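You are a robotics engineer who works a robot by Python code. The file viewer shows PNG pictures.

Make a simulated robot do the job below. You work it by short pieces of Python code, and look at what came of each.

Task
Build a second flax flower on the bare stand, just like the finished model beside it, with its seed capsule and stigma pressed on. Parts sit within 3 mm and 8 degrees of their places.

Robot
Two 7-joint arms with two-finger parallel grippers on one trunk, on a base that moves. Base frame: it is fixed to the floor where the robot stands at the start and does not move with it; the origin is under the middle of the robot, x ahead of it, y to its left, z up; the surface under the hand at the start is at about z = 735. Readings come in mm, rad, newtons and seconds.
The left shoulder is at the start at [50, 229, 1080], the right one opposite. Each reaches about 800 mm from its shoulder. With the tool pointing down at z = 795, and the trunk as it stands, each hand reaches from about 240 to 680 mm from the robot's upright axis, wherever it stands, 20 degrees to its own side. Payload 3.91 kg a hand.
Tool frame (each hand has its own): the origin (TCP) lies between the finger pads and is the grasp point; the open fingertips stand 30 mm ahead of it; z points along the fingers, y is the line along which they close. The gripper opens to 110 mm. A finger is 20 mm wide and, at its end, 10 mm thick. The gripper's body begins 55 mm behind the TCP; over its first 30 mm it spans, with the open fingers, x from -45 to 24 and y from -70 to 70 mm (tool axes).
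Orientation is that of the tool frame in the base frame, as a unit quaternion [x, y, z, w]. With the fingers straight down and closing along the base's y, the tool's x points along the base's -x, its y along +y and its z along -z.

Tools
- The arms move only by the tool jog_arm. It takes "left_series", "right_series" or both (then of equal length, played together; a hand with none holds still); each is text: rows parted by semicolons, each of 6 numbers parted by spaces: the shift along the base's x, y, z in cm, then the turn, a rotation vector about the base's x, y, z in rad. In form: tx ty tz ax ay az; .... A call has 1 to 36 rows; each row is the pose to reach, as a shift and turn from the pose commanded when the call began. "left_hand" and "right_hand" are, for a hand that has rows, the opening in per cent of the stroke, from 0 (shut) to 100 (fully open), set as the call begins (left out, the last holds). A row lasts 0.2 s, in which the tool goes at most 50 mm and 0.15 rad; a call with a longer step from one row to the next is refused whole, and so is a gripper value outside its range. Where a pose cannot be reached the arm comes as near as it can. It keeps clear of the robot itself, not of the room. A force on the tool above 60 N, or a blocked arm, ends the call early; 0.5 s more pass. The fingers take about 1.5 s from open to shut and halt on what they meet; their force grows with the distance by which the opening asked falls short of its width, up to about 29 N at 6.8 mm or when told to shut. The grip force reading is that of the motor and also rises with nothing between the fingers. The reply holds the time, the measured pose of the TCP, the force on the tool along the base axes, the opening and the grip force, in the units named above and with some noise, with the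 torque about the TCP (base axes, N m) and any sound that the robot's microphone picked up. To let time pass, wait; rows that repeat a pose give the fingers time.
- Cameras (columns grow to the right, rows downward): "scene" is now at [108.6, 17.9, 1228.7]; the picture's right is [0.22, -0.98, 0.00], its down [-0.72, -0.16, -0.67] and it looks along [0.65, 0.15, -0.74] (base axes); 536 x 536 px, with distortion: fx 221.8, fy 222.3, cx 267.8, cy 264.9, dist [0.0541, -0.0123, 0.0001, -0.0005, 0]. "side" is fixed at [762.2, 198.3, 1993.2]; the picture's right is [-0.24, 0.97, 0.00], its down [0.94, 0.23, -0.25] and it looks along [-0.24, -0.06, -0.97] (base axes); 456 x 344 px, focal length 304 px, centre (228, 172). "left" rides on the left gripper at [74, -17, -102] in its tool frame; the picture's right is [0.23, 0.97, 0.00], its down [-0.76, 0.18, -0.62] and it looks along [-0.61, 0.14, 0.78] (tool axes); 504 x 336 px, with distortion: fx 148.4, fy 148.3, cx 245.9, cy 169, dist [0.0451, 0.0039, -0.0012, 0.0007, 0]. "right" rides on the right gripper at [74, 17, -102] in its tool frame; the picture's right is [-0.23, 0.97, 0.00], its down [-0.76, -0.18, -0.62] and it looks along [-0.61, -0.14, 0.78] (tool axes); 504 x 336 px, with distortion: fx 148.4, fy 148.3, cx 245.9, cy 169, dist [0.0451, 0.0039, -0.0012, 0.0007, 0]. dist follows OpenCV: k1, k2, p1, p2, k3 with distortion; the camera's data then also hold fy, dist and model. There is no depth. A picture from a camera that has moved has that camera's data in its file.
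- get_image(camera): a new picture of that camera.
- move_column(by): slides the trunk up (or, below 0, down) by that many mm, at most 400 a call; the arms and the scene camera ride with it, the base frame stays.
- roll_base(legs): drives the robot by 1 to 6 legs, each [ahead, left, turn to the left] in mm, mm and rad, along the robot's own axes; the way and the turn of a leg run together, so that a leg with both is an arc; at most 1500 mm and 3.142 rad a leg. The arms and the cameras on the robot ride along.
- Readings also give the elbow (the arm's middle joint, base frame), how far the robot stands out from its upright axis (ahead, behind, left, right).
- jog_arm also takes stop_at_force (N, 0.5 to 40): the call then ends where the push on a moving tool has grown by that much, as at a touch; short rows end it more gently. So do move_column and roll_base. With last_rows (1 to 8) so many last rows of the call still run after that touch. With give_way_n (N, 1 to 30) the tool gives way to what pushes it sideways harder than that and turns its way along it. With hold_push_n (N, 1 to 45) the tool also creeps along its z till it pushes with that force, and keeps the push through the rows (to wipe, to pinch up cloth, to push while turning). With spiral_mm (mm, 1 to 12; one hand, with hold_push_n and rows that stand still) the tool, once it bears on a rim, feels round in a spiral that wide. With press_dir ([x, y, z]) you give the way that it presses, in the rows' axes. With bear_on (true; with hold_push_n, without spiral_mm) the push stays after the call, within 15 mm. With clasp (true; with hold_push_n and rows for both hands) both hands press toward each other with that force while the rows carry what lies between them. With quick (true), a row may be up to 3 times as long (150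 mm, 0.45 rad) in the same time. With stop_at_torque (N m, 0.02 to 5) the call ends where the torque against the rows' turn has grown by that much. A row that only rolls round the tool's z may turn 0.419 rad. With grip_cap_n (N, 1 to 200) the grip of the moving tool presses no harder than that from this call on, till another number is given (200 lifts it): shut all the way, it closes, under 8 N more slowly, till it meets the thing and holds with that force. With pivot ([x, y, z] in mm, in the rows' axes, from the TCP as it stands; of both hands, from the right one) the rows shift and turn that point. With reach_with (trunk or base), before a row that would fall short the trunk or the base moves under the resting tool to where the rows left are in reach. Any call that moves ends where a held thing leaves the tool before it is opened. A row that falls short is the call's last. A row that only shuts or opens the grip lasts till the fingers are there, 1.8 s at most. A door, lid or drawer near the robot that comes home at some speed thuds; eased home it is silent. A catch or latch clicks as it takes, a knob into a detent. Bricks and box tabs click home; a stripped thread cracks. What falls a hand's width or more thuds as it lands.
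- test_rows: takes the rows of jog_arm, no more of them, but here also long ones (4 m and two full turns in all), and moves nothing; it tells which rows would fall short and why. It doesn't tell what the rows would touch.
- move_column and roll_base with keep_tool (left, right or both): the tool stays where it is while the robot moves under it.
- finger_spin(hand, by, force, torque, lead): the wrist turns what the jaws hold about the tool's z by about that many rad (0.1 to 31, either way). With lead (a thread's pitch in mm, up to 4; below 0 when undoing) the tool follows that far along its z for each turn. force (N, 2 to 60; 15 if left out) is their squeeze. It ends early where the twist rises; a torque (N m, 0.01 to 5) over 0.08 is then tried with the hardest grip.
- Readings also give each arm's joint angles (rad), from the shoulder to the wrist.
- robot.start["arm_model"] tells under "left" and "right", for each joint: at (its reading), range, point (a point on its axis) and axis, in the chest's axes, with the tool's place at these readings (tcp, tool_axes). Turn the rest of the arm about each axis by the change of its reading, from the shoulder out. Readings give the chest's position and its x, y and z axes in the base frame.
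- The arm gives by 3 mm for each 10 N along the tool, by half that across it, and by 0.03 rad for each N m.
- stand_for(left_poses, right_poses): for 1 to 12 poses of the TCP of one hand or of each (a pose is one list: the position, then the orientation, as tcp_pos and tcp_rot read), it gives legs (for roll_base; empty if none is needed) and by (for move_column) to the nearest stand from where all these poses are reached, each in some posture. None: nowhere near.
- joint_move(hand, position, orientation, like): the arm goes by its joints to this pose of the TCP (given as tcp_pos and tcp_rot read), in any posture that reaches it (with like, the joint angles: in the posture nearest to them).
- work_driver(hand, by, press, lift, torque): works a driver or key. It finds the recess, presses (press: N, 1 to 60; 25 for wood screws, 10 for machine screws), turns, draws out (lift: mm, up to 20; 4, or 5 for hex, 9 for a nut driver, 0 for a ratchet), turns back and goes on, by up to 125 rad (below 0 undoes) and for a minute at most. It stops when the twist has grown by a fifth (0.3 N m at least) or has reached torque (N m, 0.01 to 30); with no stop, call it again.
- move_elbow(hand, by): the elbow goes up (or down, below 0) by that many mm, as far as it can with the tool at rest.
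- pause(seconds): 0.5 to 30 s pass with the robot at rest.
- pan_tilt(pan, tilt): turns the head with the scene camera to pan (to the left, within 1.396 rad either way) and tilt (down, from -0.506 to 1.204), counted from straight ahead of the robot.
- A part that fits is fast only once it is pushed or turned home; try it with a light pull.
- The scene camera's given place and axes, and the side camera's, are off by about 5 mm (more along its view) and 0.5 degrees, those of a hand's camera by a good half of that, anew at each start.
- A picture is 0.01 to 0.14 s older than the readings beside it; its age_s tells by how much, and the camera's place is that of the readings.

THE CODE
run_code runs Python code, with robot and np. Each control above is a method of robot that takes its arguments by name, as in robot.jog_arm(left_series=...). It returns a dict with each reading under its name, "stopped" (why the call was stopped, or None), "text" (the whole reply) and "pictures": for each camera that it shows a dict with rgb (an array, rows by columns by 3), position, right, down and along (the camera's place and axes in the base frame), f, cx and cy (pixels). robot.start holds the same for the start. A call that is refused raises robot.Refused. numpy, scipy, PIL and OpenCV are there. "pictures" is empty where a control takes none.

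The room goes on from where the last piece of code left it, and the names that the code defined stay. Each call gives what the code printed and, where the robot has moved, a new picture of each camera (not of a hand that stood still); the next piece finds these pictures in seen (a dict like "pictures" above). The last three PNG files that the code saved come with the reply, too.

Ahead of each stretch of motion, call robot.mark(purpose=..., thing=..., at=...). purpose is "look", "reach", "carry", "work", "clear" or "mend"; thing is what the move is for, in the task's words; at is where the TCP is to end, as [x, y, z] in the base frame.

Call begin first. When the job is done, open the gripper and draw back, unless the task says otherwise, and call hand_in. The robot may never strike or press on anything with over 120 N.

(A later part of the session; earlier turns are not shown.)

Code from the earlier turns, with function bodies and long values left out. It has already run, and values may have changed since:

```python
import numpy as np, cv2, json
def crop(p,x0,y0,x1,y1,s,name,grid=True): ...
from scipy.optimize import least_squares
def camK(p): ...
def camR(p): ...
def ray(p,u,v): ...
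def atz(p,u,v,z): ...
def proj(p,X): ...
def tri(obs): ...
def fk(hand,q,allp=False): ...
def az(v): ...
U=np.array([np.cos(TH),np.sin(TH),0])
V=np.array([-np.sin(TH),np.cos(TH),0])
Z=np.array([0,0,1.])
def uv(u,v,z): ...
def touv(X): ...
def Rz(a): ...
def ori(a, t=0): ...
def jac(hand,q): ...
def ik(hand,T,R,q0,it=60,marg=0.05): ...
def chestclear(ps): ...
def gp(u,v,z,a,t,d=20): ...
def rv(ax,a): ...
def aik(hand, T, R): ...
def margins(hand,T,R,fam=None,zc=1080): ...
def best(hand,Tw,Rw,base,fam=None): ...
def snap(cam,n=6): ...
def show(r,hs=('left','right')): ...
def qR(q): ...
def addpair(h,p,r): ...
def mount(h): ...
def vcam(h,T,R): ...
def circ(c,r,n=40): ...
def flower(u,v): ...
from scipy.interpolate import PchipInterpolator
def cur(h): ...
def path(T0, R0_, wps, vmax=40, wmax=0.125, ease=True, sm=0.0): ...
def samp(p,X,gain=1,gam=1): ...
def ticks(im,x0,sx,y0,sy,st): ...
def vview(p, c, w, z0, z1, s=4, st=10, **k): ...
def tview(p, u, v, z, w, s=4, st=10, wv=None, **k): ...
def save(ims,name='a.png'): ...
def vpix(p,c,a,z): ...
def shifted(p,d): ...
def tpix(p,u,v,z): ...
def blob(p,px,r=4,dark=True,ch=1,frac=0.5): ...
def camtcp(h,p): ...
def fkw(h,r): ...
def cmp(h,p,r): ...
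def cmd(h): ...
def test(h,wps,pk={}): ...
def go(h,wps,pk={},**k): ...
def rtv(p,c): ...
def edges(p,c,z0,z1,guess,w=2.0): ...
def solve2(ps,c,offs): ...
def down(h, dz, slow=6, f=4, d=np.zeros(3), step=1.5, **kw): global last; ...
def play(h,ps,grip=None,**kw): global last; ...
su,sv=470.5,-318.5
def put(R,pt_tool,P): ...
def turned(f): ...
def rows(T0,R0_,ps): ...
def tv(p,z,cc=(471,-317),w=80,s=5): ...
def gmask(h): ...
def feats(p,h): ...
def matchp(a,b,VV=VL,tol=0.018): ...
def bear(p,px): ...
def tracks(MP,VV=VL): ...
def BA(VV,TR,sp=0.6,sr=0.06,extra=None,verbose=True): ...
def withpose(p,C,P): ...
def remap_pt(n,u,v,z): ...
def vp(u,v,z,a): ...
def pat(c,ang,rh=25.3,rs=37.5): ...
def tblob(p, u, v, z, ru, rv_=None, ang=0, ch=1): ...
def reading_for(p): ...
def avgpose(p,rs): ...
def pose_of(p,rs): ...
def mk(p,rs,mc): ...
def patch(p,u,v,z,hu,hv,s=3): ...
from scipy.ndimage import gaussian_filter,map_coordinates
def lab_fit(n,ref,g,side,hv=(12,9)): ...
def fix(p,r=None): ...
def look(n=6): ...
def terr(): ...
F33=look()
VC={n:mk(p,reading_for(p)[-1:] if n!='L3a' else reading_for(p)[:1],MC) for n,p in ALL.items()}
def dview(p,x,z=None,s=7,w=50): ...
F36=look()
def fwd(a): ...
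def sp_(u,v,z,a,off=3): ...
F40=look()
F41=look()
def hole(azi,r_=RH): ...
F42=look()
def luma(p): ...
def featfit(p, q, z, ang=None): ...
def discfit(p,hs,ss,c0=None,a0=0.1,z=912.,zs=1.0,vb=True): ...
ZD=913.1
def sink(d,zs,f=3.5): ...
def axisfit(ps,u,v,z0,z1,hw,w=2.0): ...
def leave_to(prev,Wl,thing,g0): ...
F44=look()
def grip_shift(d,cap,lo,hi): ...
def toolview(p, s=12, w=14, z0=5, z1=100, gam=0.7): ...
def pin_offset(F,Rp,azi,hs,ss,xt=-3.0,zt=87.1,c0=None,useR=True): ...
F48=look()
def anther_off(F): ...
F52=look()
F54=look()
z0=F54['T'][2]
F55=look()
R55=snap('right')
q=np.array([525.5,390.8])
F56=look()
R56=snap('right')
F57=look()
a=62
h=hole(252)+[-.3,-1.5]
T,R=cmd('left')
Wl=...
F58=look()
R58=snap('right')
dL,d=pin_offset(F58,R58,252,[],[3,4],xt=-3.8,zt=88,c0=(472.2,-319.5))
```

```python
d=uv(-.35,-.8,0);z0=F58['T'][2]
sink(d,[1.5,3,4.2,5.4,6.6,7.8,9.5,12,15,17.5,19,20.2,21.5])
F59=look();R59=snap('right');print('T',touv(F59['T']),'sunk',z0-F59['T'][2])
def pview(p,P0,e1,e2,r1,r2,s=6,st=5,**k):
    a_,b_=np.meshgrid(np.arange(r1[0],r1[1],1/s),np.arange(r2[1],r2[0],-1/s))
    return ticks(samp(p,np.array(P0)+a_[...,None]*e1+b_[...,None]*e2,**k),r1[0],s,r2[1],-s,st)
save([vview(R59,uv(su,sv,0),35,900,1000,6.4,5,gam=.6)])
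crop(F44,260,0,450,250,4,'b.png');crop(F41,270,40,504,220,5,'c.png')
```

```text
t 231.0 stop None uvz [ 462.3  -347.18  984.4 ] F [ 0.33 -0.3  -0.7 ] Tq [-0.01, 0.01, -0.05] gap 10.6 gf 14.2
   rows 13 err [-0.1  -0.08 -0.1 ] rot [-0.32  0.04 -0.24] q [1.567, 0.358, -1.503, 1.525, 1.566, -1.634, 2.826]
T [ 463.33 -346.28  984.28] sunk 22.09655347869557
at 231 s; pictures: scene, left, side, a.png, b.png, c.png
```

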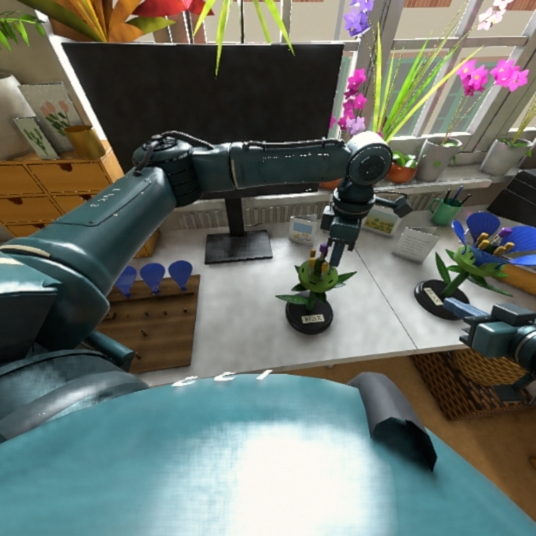

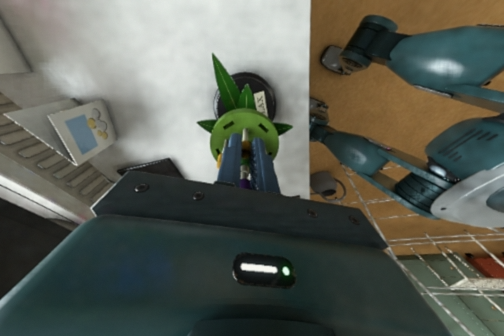

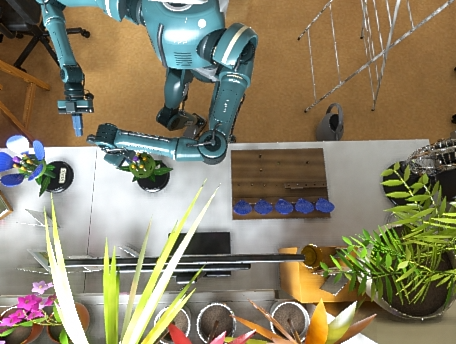

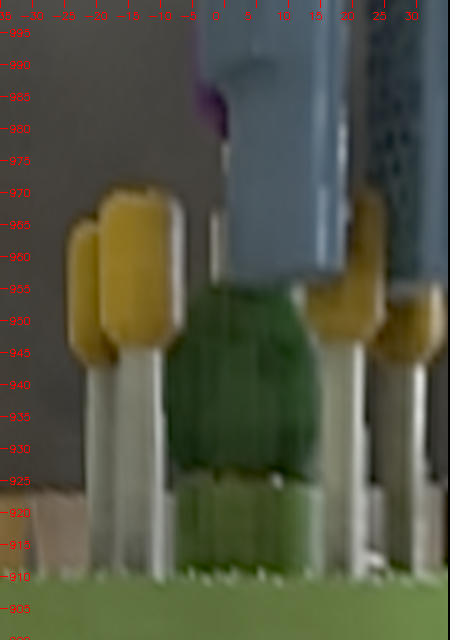

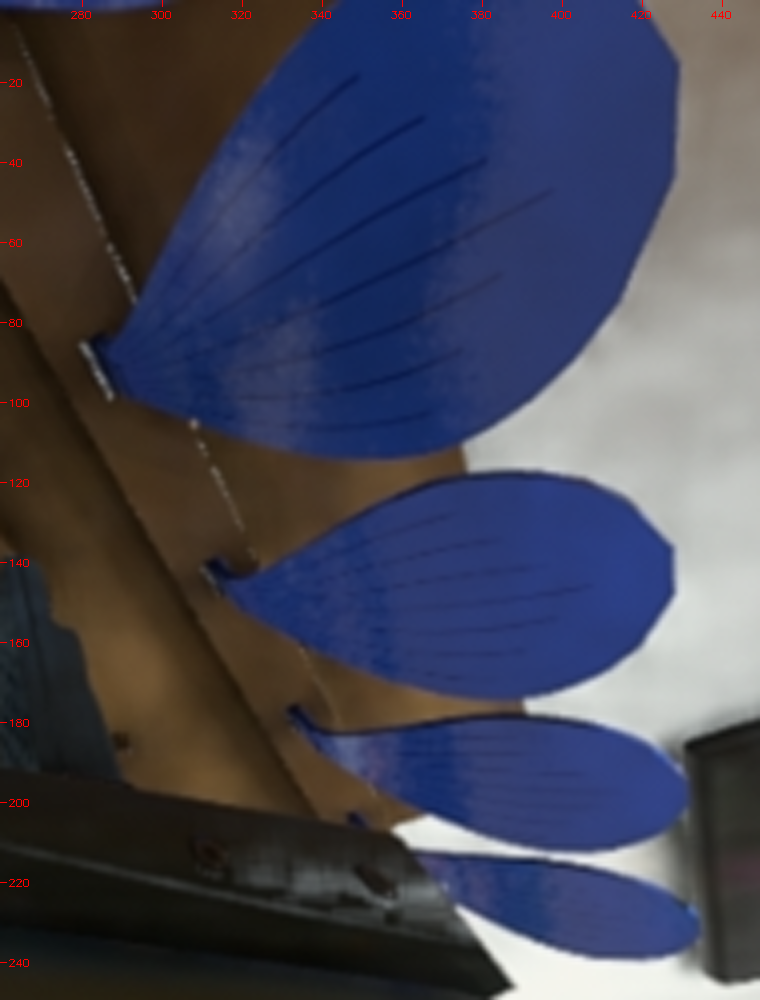

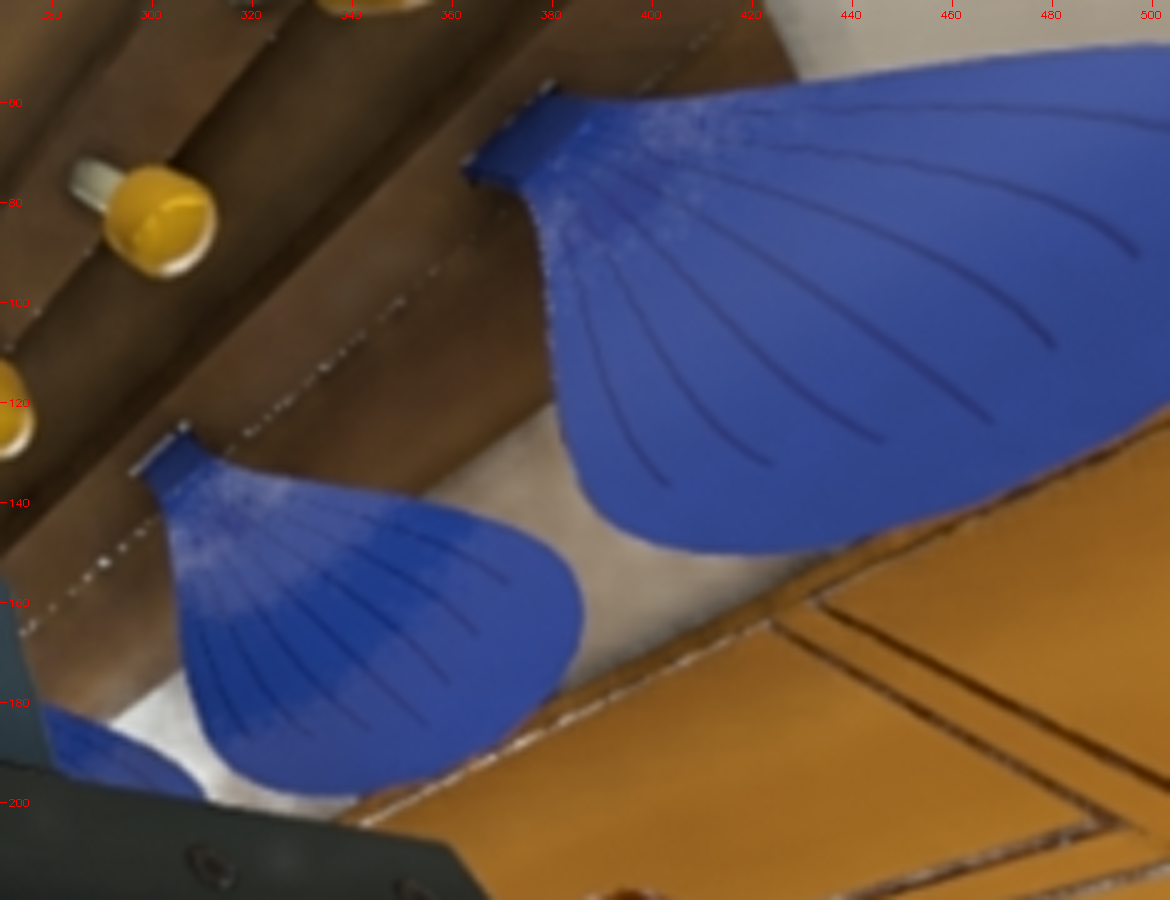

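```python
def bluemask(p):
    f=p['f32'];s=(f[...,2]-.5*(f[...,0]+f[...,1]))/(f.sum(2)/3+15)
    m=np.clip((s-.15)/.35,0,1);unk=(gmask('left')==0)|((f[...,0]-f[...,2])/(f.sum(2)/3+15)>1.0)
    unk[:3]=True
    return m.astype(np.float32),cv2.dilate(unk.astype(np.uint8),np.ones((5,5),np.uint8))
PV=[VC[n] for n in ('L0','L1','L2','L4','L15','L16','L19','L20','L27','L28','L32')]+[F33,F36,F40,F44,F48,F52,F56]
def carve(vc):
    uu,vv,zz=np.meshgrid(np.arange(572,662,.7),np.arange(vc-40,vc+40,.7),np.arange(759,835,.7),indexing='ij');X=uu.ravel()[:,None]*U+vv.ravel()[:,None]*V+zz.ravel()[:,None]*Z
    bad=np.zeros(len(X));
    for p in PV:
        m,unk=bluemask(p);m=cv2.dilate(m,np.ones((2,2),np.uint8)) if False else m
        dep=(X-p['position'])@np.array(p['along']);px=proj(p,X);ok=(dep>20)&(px[:,0]>1)&(px[:,0]<502)&(px[:,1]>1)&(px[:,1]<334)
        i=np.where(ok)[0];k=unk[px[i,1].round().astype(int),px[i,0].round().astype(int)]==0;i=i[k]
        bad[i]+=map_coordinates(m,[px[i,1],px[i,0]],order=1)<.3
    return bad.reshape(uu.shape)
bad=carve(292);occ=bad<=1
def pic(A,x0,y1,s=6): return ticks(np.ascontiguousarray(cv2.resize(np.repeat((A*255).astype(np.uint8)[...,None],3,2),None,fx=s,fy=s,interpolation=cv2.INTER_NEAREST)),x0,s/.7,y1,-s/.7,10)
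save([pic(occ[:,:,::-1].any(1).T*.5+occ[:,57,::-1].T*.5,572,835),pic(occ[::-1].any(2)*1.,252,662)])
```

```text
at 231 s; pictures: a.png
```

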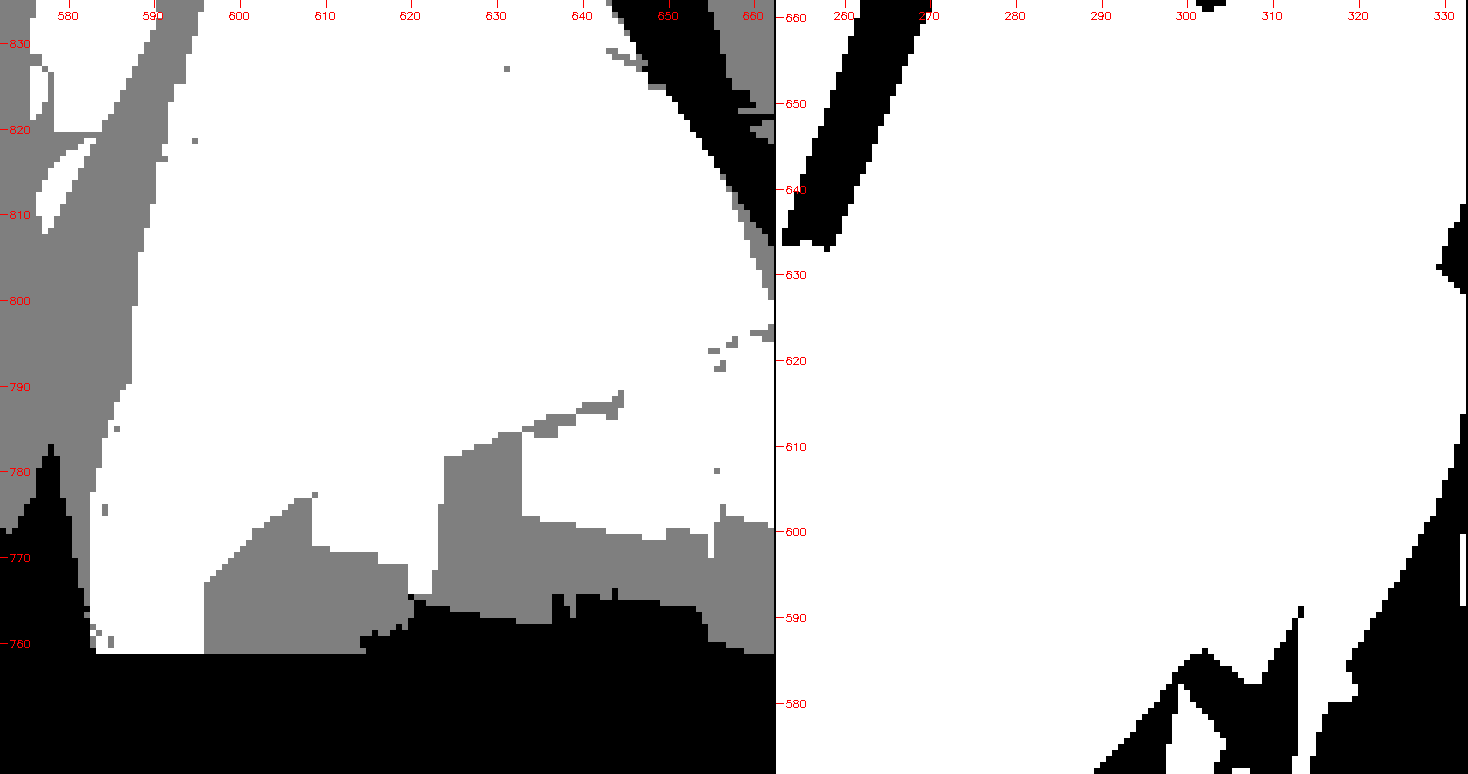

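```python
from scipy.ndimage import distance_transform_edt
from scipy.interpolate import CubicSpline
def sdf(p):
    if 'sdf' not in p:
        f=cv2.resize(p['f32'],None,fx=3,fy=3,interpolation=cv2.INTER_CUBIC);s=(f[...,2]-.5*(f[...,0]+f[...,1]));m=(s/(f.sum(2)/3+15)>.25)&(f[...,2]>f[...,0]*1.25)&(f[...,2]>1.2*f[...,1])
        m=cv2.morphologyEx(m.astype(np.uint8),cv2.MORPH_CLOSE,np.ones((5,5),np.uint8))>0
        p['sdf']=(distance_transform_edt(~m)-distance_transform_edt(m))/3
    return p['sdf']
def sd_at(p,X):
    px=proj(p,X);return map_coordinates(sdf(p),[(px[:,1]+.5)*3-.5,(px[:,0]+.5)*3-.5],order=1,mode='nearest'),px
NS=np.array([0,.12,.25,.4,.55,.7,.82,.92,.975,1.]);tt_=np.r_[np.linspace(0.03,.9,26),.93,.96,.98,.995]
def outline(x,t=tt_):
    # x: u0,z0,L,ang0,ang1,ang2, w[9]
    s=np.linspace(0,1,101);ang=np.radians(np.interp(s,[0,.5,1],x[3:6]));u=x[0]+np.r_[0,np.cumsum(np.sin(ang[:-1]))]*x[2]/100;z=x[1]+np.r_[0,np.cumsum(np.cos(ang[:-1]))]*x[2]/100
    w=PchipInterpolator(NS,np.r_[x[6:15],2.5])(t);return np.interp(t,s,u),w,np.interp(t,s,z)
def ppts(x,vc,du_=0):
    u,w,z=outline(x);return np.vstack([(u+du_)[:,None]*U+(vc+sg*w)[:,None]*V+z[:,None]*Z for sg in(1,-1)])
use=[(VC['L2'],1),(VC['L4'],0),(VC['L4'],1),(VC['L1'],1),(VC['L1'],2),(VC['L1'],3),(VC['L1'],4),(VC['L19'],2),(VC['L19'],1),(VC['L15'],2),(VC['L32'],2),(VC['L32'],3),(F36,3),(F40,3),(F40,4),(F44,3),(F44,2),(F44,1),(F48,3),(F48,2),(F52,4),(VC['L27'],4),(VC['L0'],2),(VC['L0'],3),(F56,2)]
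GM=gmask('left')
def resid(y,x_only=False):
    x=y[:15];out=[]
    for p,k in use:
        d,px=sd_at(p,ppts(x,y[15+k]));ok=(px[:,0]>3)&(px[:,0]<500)&(px[:,1]>3)&(px[:,1]<333);ok&=GM[np.clip(px[:,1],0,335).astype(int),np.clip(px[:,0],0,503).astype(int)]>0
        out.append(d*ok)
    return np.concatenate(out)
y=np.r_[583,772,90,30,48,65,6.5,11,18,26,33,35,31,22,12,52,132,212,292,372]
for fs in (3,1,.5): y=least_squares(resid,y,loss='cauchy',f_scale=fs,diff_step=None,x_scale=1,jac='3-point').x
print(y,np.median(np.abs(resid(y)[resid(y)!=0])));PX=y.copy()
u,w,z=outline(y,np.linspace(0,1,21));print(np.c_[u,z,w])
ims=[]
for p in (F44,F40,VC['L19'],VC['L4']):
    im=cv2.resize(p['rgb'][:250,254:],None,fx=3,fy=3,interpolation=cv2.INTER_CUBIC)
    for k in range(5):
        for q in proj(p,ppts(y[:15],y[15+k])):
            if np.abs(q).max()<900: cv2.circle(im,(int((q[0]-254+.5)*3),int((q[1]+.5)*3)),1,(255,255,0),-1)
    ims.append(im)
save(ims[:2]);save(ims[2:],'b.png')
```

```text
[587.28 769.12  85.54  21.7   52.5   62.74   7.18  11.51  18.1   26.38  33.26  36.39  32.36  23.72  12.12  50.64 132.08 212.51 292.38 372.39] 0.5460292921625485
[[587.28 769.12   7.18]
 [588.94 773.06   8.79]
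 [590.82 776.9   10.69]
 [592.9  780.64  12.87]
 [595.17 784.26  15.42]
 [597.64 787.75  18.1 ]
 [600.29 791.1   20.86]
 [603.12 794.31  23.71]
 [606.12 797.36  26.38]
 [609.28 800.25  28.96]
 [612.58 802.96  31.39]
 [615.99 805.54  33.26]
 [619.45 808.06  34.71]
 [622.95 810.51  35.89]
 [626.5  812.9   36.39]
 [630.08 815.23  35.47]
 [633.71 817.5   33.34]
 [637.38 819.7   30.58]
 [641.09 821.83  26.1 ]
 [644.83 823.9   18.44]
 [648.61 825.9    2.5 ]]
at 231 s; pictures: a.png, b.png
```

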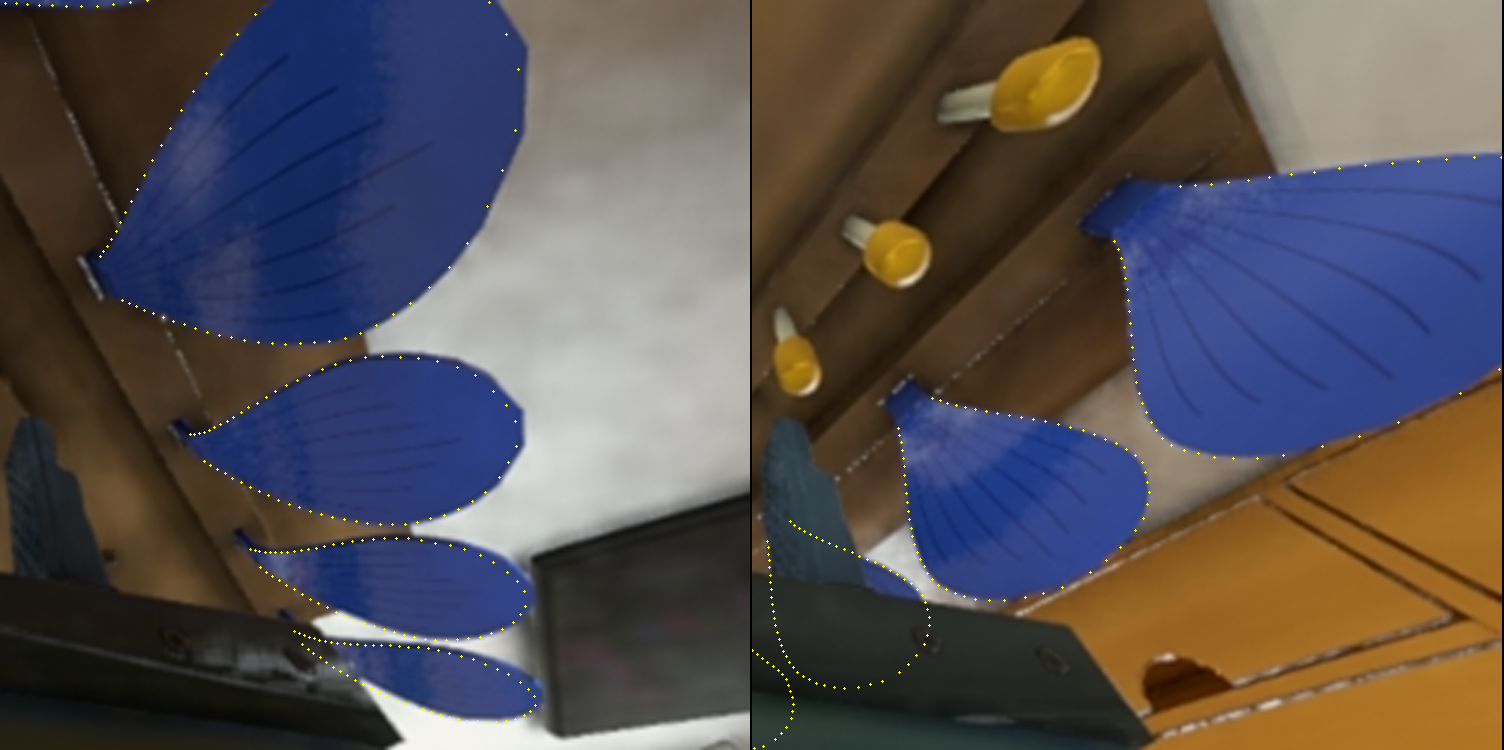

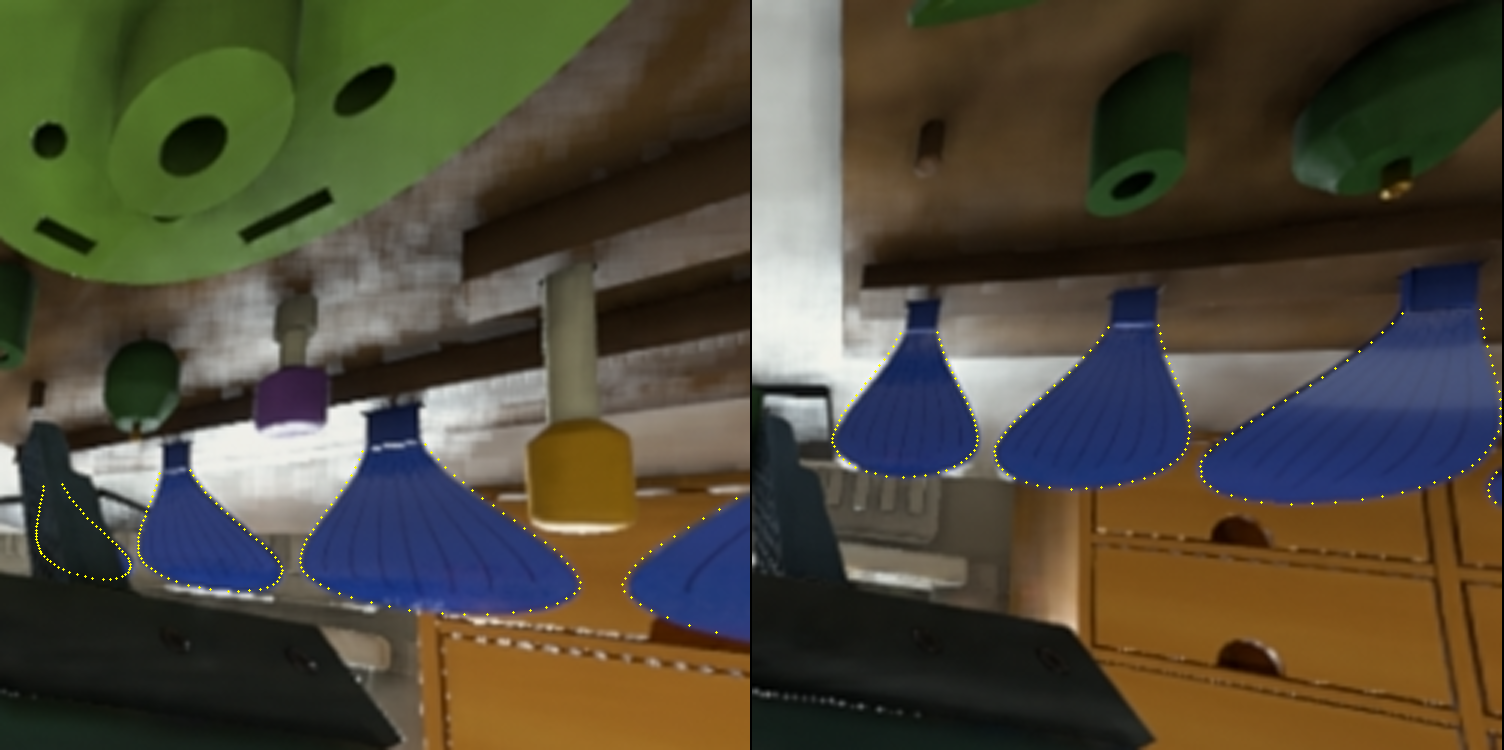

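```python
from scipy.ndimage import gaussian_filter1d
def prof_edge(p,P,e,g,w=3.0,avg=None):
    a_=np.arange(g-6,g+6,.05);X=P+a_[:,None]*e
    X=X[None]+(np.linspace(-1,1,5)[:,None,None]*avg if avg is not None else np.zeros((1,1,1)))
    px=proj(p,X.reshape(-1,3))
    if px[:,0].min()<2 or px[:,0].max()>501 or px[:,1].min()<2: return np.nan
    if not GM[np.clip(px[:,1],0,335).astype(int),px[:,0].astype(int)].all() and avg is None: return np.nan
    pr=np.stack([map_coordinates(p['f32'][...,k],[px[:,1],px[:,0]],order=3).reshape(X.shape[:2]).mean(0) for k in range(3)],1)
    gr=np.linalg.norm(gaussian_filter1d(pr,5,axis=0,order=1),axis=1);m=np.abs(a_-g)<w;k=np.clip(gr[m]-.5*gr[m].max(),0,None);return (a_[m]*k).sum()/k.sum()
ts=np.arange(.4,.86,.05);u,w,z=outline(PX,ts);print('u',u)
for nm,p,k in [('44',F44,3),('44',F44,2),('48',F48,3),('36',F36,3),('40',F40,3),('L4',VC['L4'],1),('L4',VC['L4'],0),('32',VC['L32'],2),('52',F52,4)]:
    E=np.array([[prof_edge(p,uv(u[i],PX[15+k],z[i]),V,sg*w[i]) for sg in(-1,1)] for i in range(len(ts))]);print(nm,k,'half',(E[:,1]-E[:,0])/2,'mid',np.nanmean(E.mean(1)).round(2))
save([pview(p,uv(585.5,vc,0),-V,Z,(-12,12),(752,782),16,2,gam=.6) for p,vc in ((VC['L4'],132),(VC['L19'],212.4),(F40,372.4),(F36,292.4))])
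save([tview(p,587,vc,758,10,16,2,wv=13,gam=.5) for p,vc in ((F44,292.4),(F48,292.4),(F48,372.4),(F56,292.4))],'b.png')
```

```text
u [606.12 609.28 612.58 615.99 619.45 622.95 626.5  630.08 633.71 637.38]
44 3 half [26.38 28.95 31.39 33.34   nan   nan   nan   nan   nan   nan] mid -0.22
44 2 half [26.05 28.68 31.   33.13 35.05 36.06 36.27 36.07 34.46 31.68] mid 0.05
48 3 half [27.26 29.82 32.03 33.9  35.31 36.4  36.64 35.62 33.51 30.65] mid -0.0
36 3 half [nan nan nan nan nan nan nan nan nan nan] mid nan
40 3 half [nan nan nan nan nan nan nan nan nan nan] mid nan
L4 1 half [26.26 28.61 31.14 33.47 34.89 36.04 36.56 35.78 34.13 30.68] mid 0.13
L4 0 half [nan nan nan nan nan nan nan nan nan nan] mid nan
32 2 half [nan nan nan nan nan nan nan nan nan nan] mid nan
52 4 half [nan nan nan nan nan nan nan nan nan nan] mid nan
at 231 s; pictures: a.png, b.png
```

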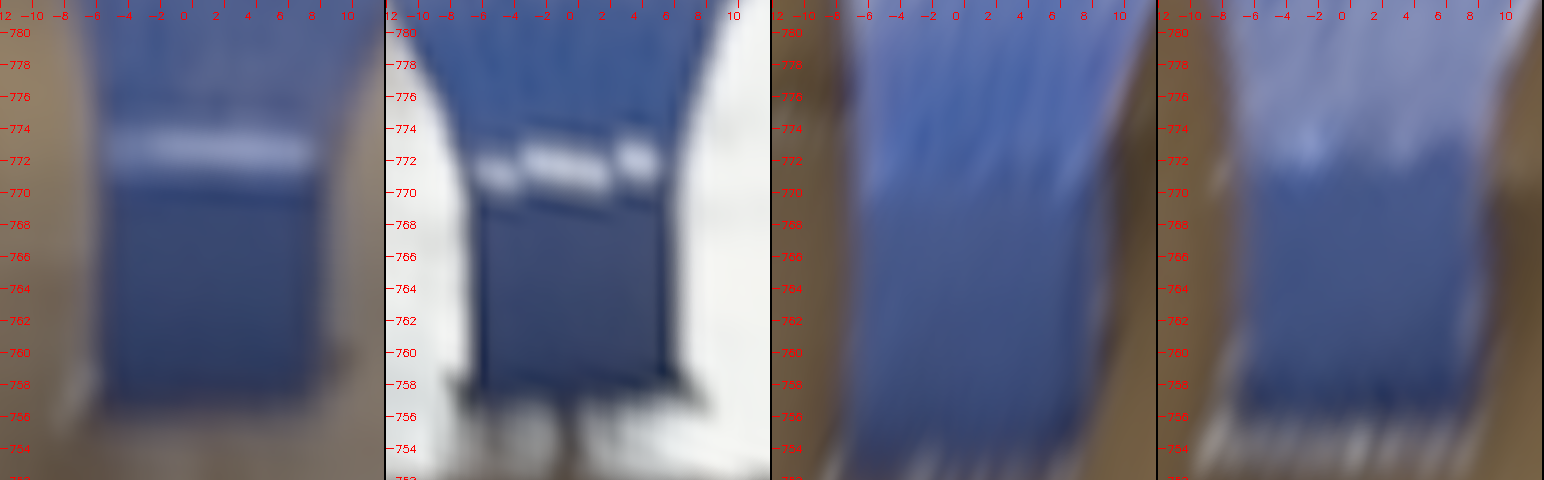

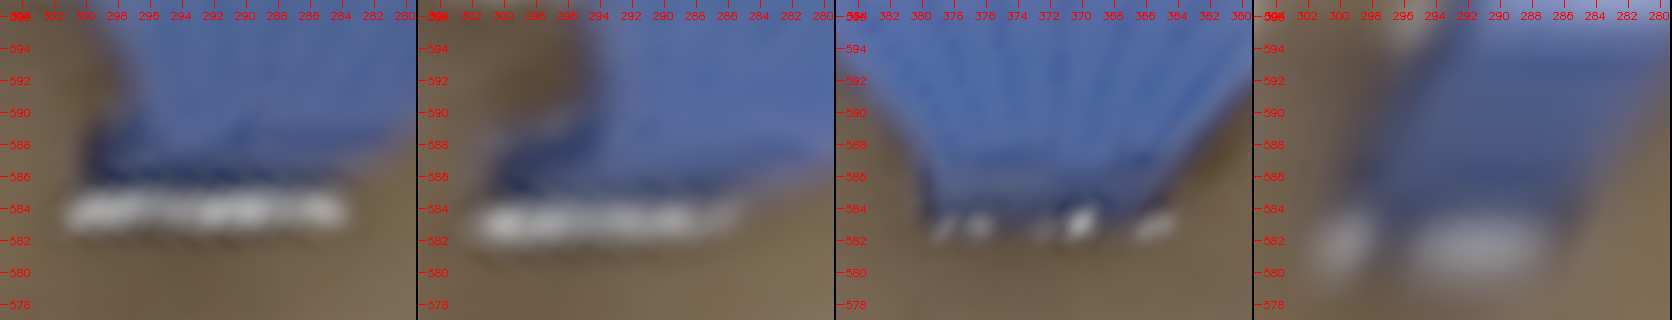

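```python
import inspect
ps_=snap('scene',8);pr_=snap('right',8);pd_=snap('side',8);pl_=look()
import PIL.Image as Im
Im.fromarray(ps_['rgb']).resize((1072,1072),Im.LANCZOS).save('a.png')
Im.fromarray(pr_['rgb']).resize((1512,1008),Im.LANCZOS).save('b.png')
Im.fromarray(pl_['rgb']).resize((1512,1008),Im.LANCZOS).save('c.png')
print(list(VC.keys()))
```

```text
['L0', 'L1', 'L2', 'L3a', 'L4', 'L5', 'L6', 'L7', 'L8', 'L9', 'L10', 'L11', 'L12', 'L13', 'L14', 'L15', 'L16', 'L17', 'L18', 'L19', 'L20', 'L21', 'L22', 'L23', 'L24', 'L25', 'L26', 'L27', 'L28', 'L29', 'L30', 'L31', 'L32']
at 231 s; pictures: a.png, b.png, c.png
```

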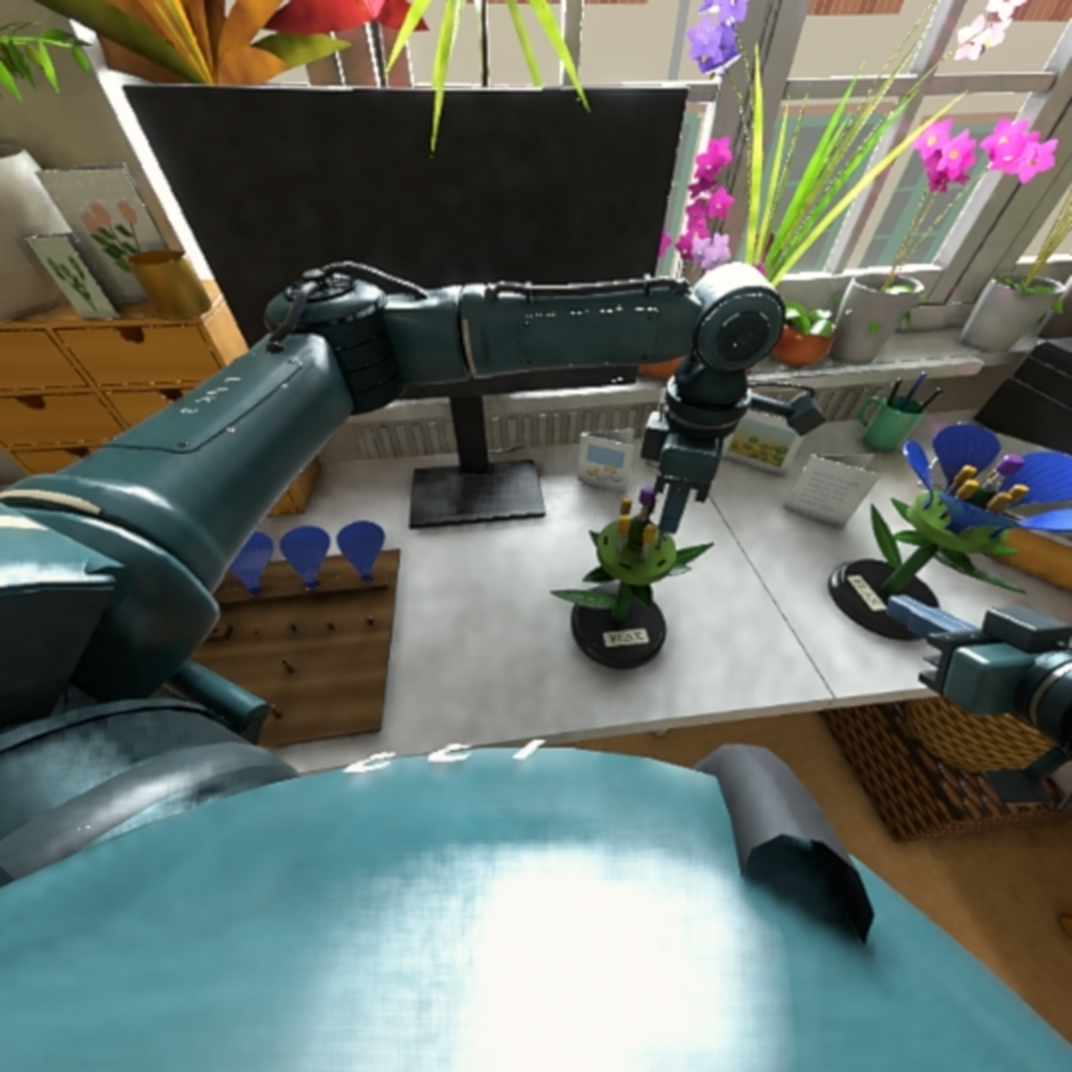

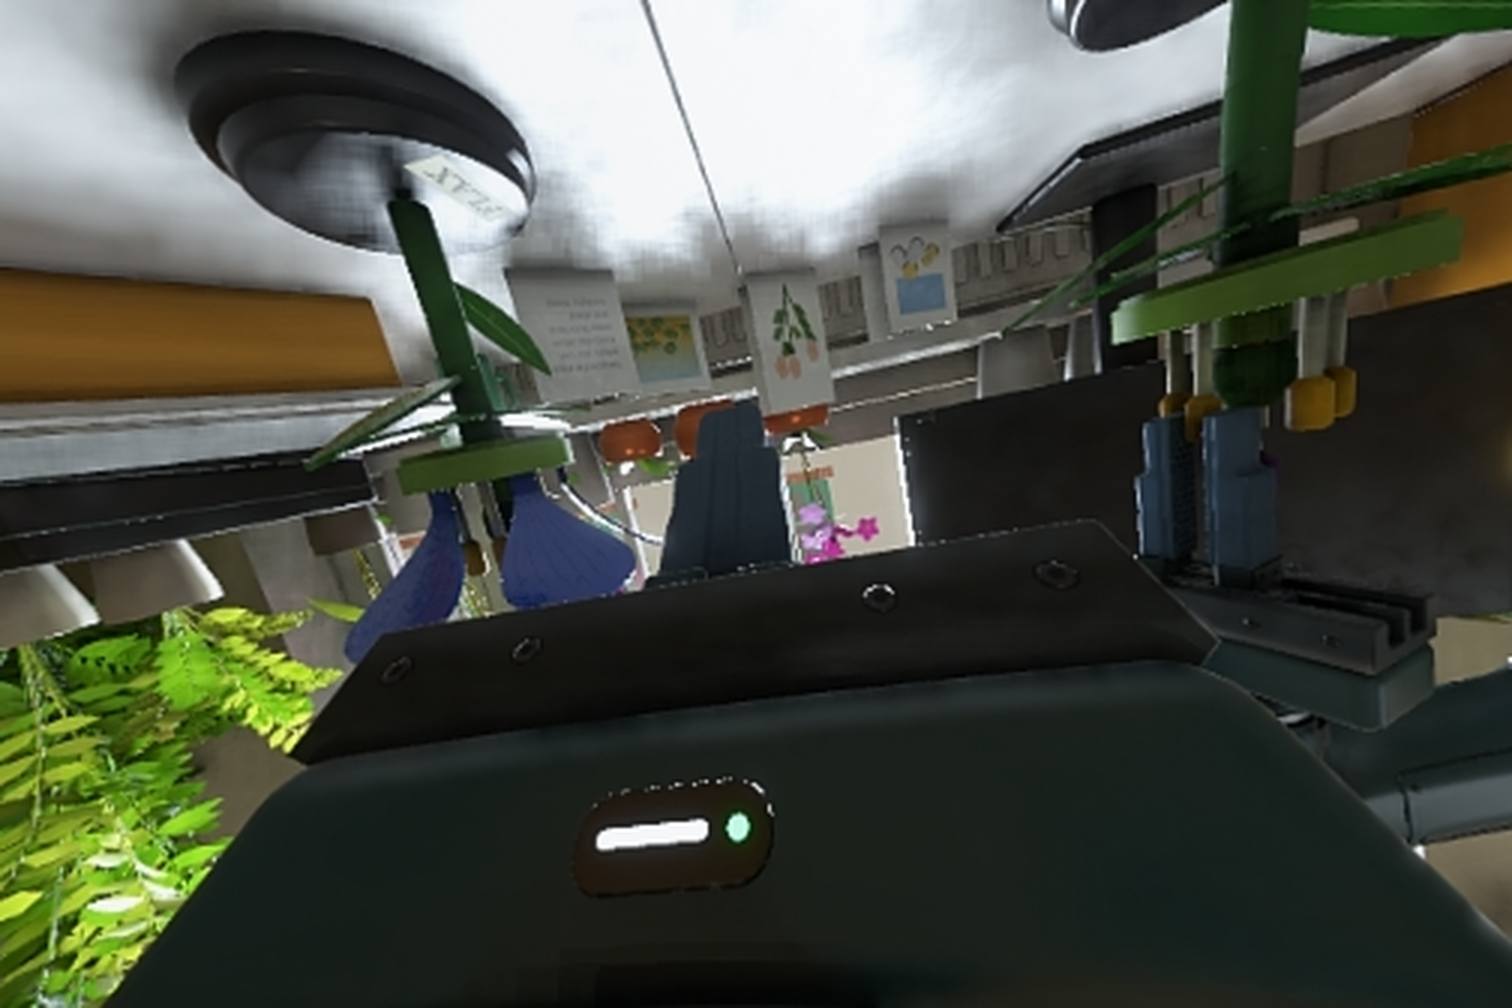

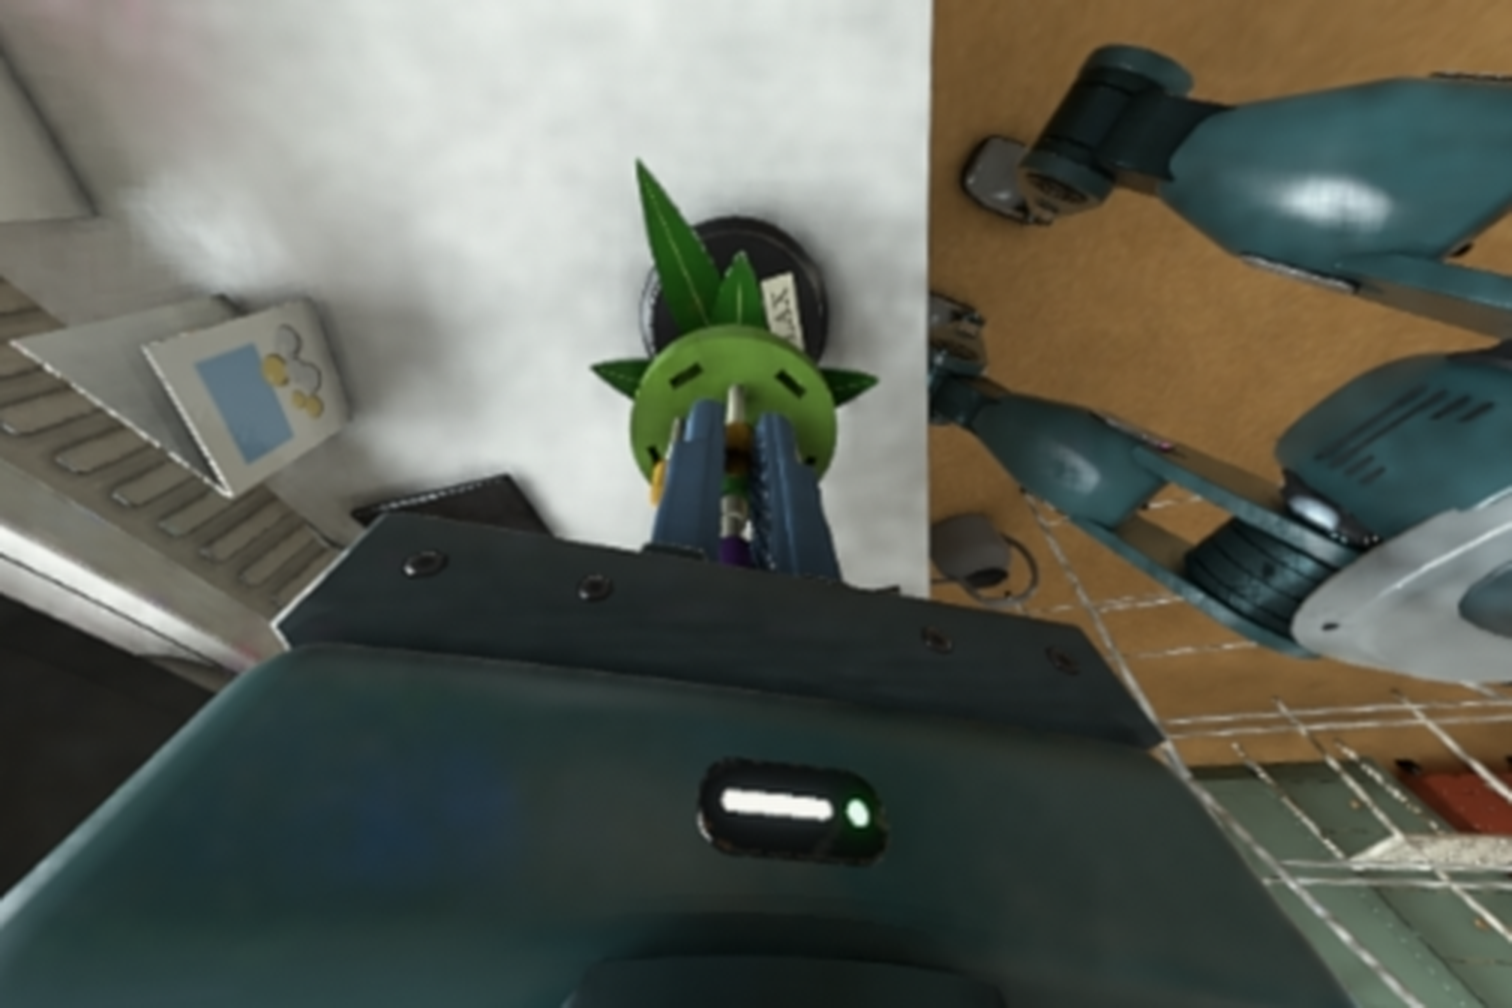

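```python
T,R=cmd('left');t0=touv(T);print(t0)
W1=[(T+62*Z,R)]
W2=[vp(505,-230,1052,48),vp(560,-40,990,15),vp(600,48,915,0),vp(600,48,868,0)]
print(test('left',W1+W2,dict(sm=14)))
tt=test('left',W1+W2,dict(sm=14));assert 'every row' in tt
robot.mark(purpose="clear",thing="stamen",at=list(W1[0][0]))
go('left',[],grip=17,hold=1,quiet=True)
go('left',W1)
robot.mark(purpose="reach",thing="petal",at=list(W2[-1][0]))
go('left',W2,grip=76,pk=dict(sm=20))
F60=look(8)
Im.fromarray(F60['rgb']).resize((1512,1008),Im.LANCZOS).save('a.png')
save([tview(F60,615,80,810,55,s=6,st=10,wv=90)],'b.png')
```

```text
[ 462.4 -347.1  984.5]
every row is in reach
t 231.6 stop None uvz [ 462.08 -347.23  984.2 ] F [0.33 0.84 1.1 ] Tq [-0.02, 0.0, -0.01] gap 17.0 gf 0.1
    ["left joints allow a turn about the tool's z of: [5.76, -0.175]"]
t 232.8 stop None uvz [ 461.71 -347.44 1046.9 ] F [ 0.37 -0.93 -0.8 ] Tq [-0.03, 0.0, -0.02] gap 17.0 gf 0.0
   rows 4 err [-0.69 -0.34  0.4 ] rot [-0.32  0.04 -0.16] q [1.658, 0.339, -1.429, 1.487, 1.641, -1.742, 2.819] chest z 1154.4
    ["left joints allow a turn about the tool's z of: [5.76, -0.175]"]
t 236.2 stop None uvz [600.57  47.17 866.7 ] F [ 0.38 -0.52 -0.3 ] Tq [0.0, -0.02, 0.01] gap 75.9 gf 0.0
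   rows 15 err [ 0.57 -0.83 -1.3 ] rot [-0.1  -0.13  0.06] q [1.271, 1.457, -1.552, 1.789, 1.477, -1.302, 0.923] chest z 1153.5
    ["left joints allow a turn about the tool's z of: [3.84, -2.094]"]
at 236 s; pictures: scene, left, side, a.png, b.png
```

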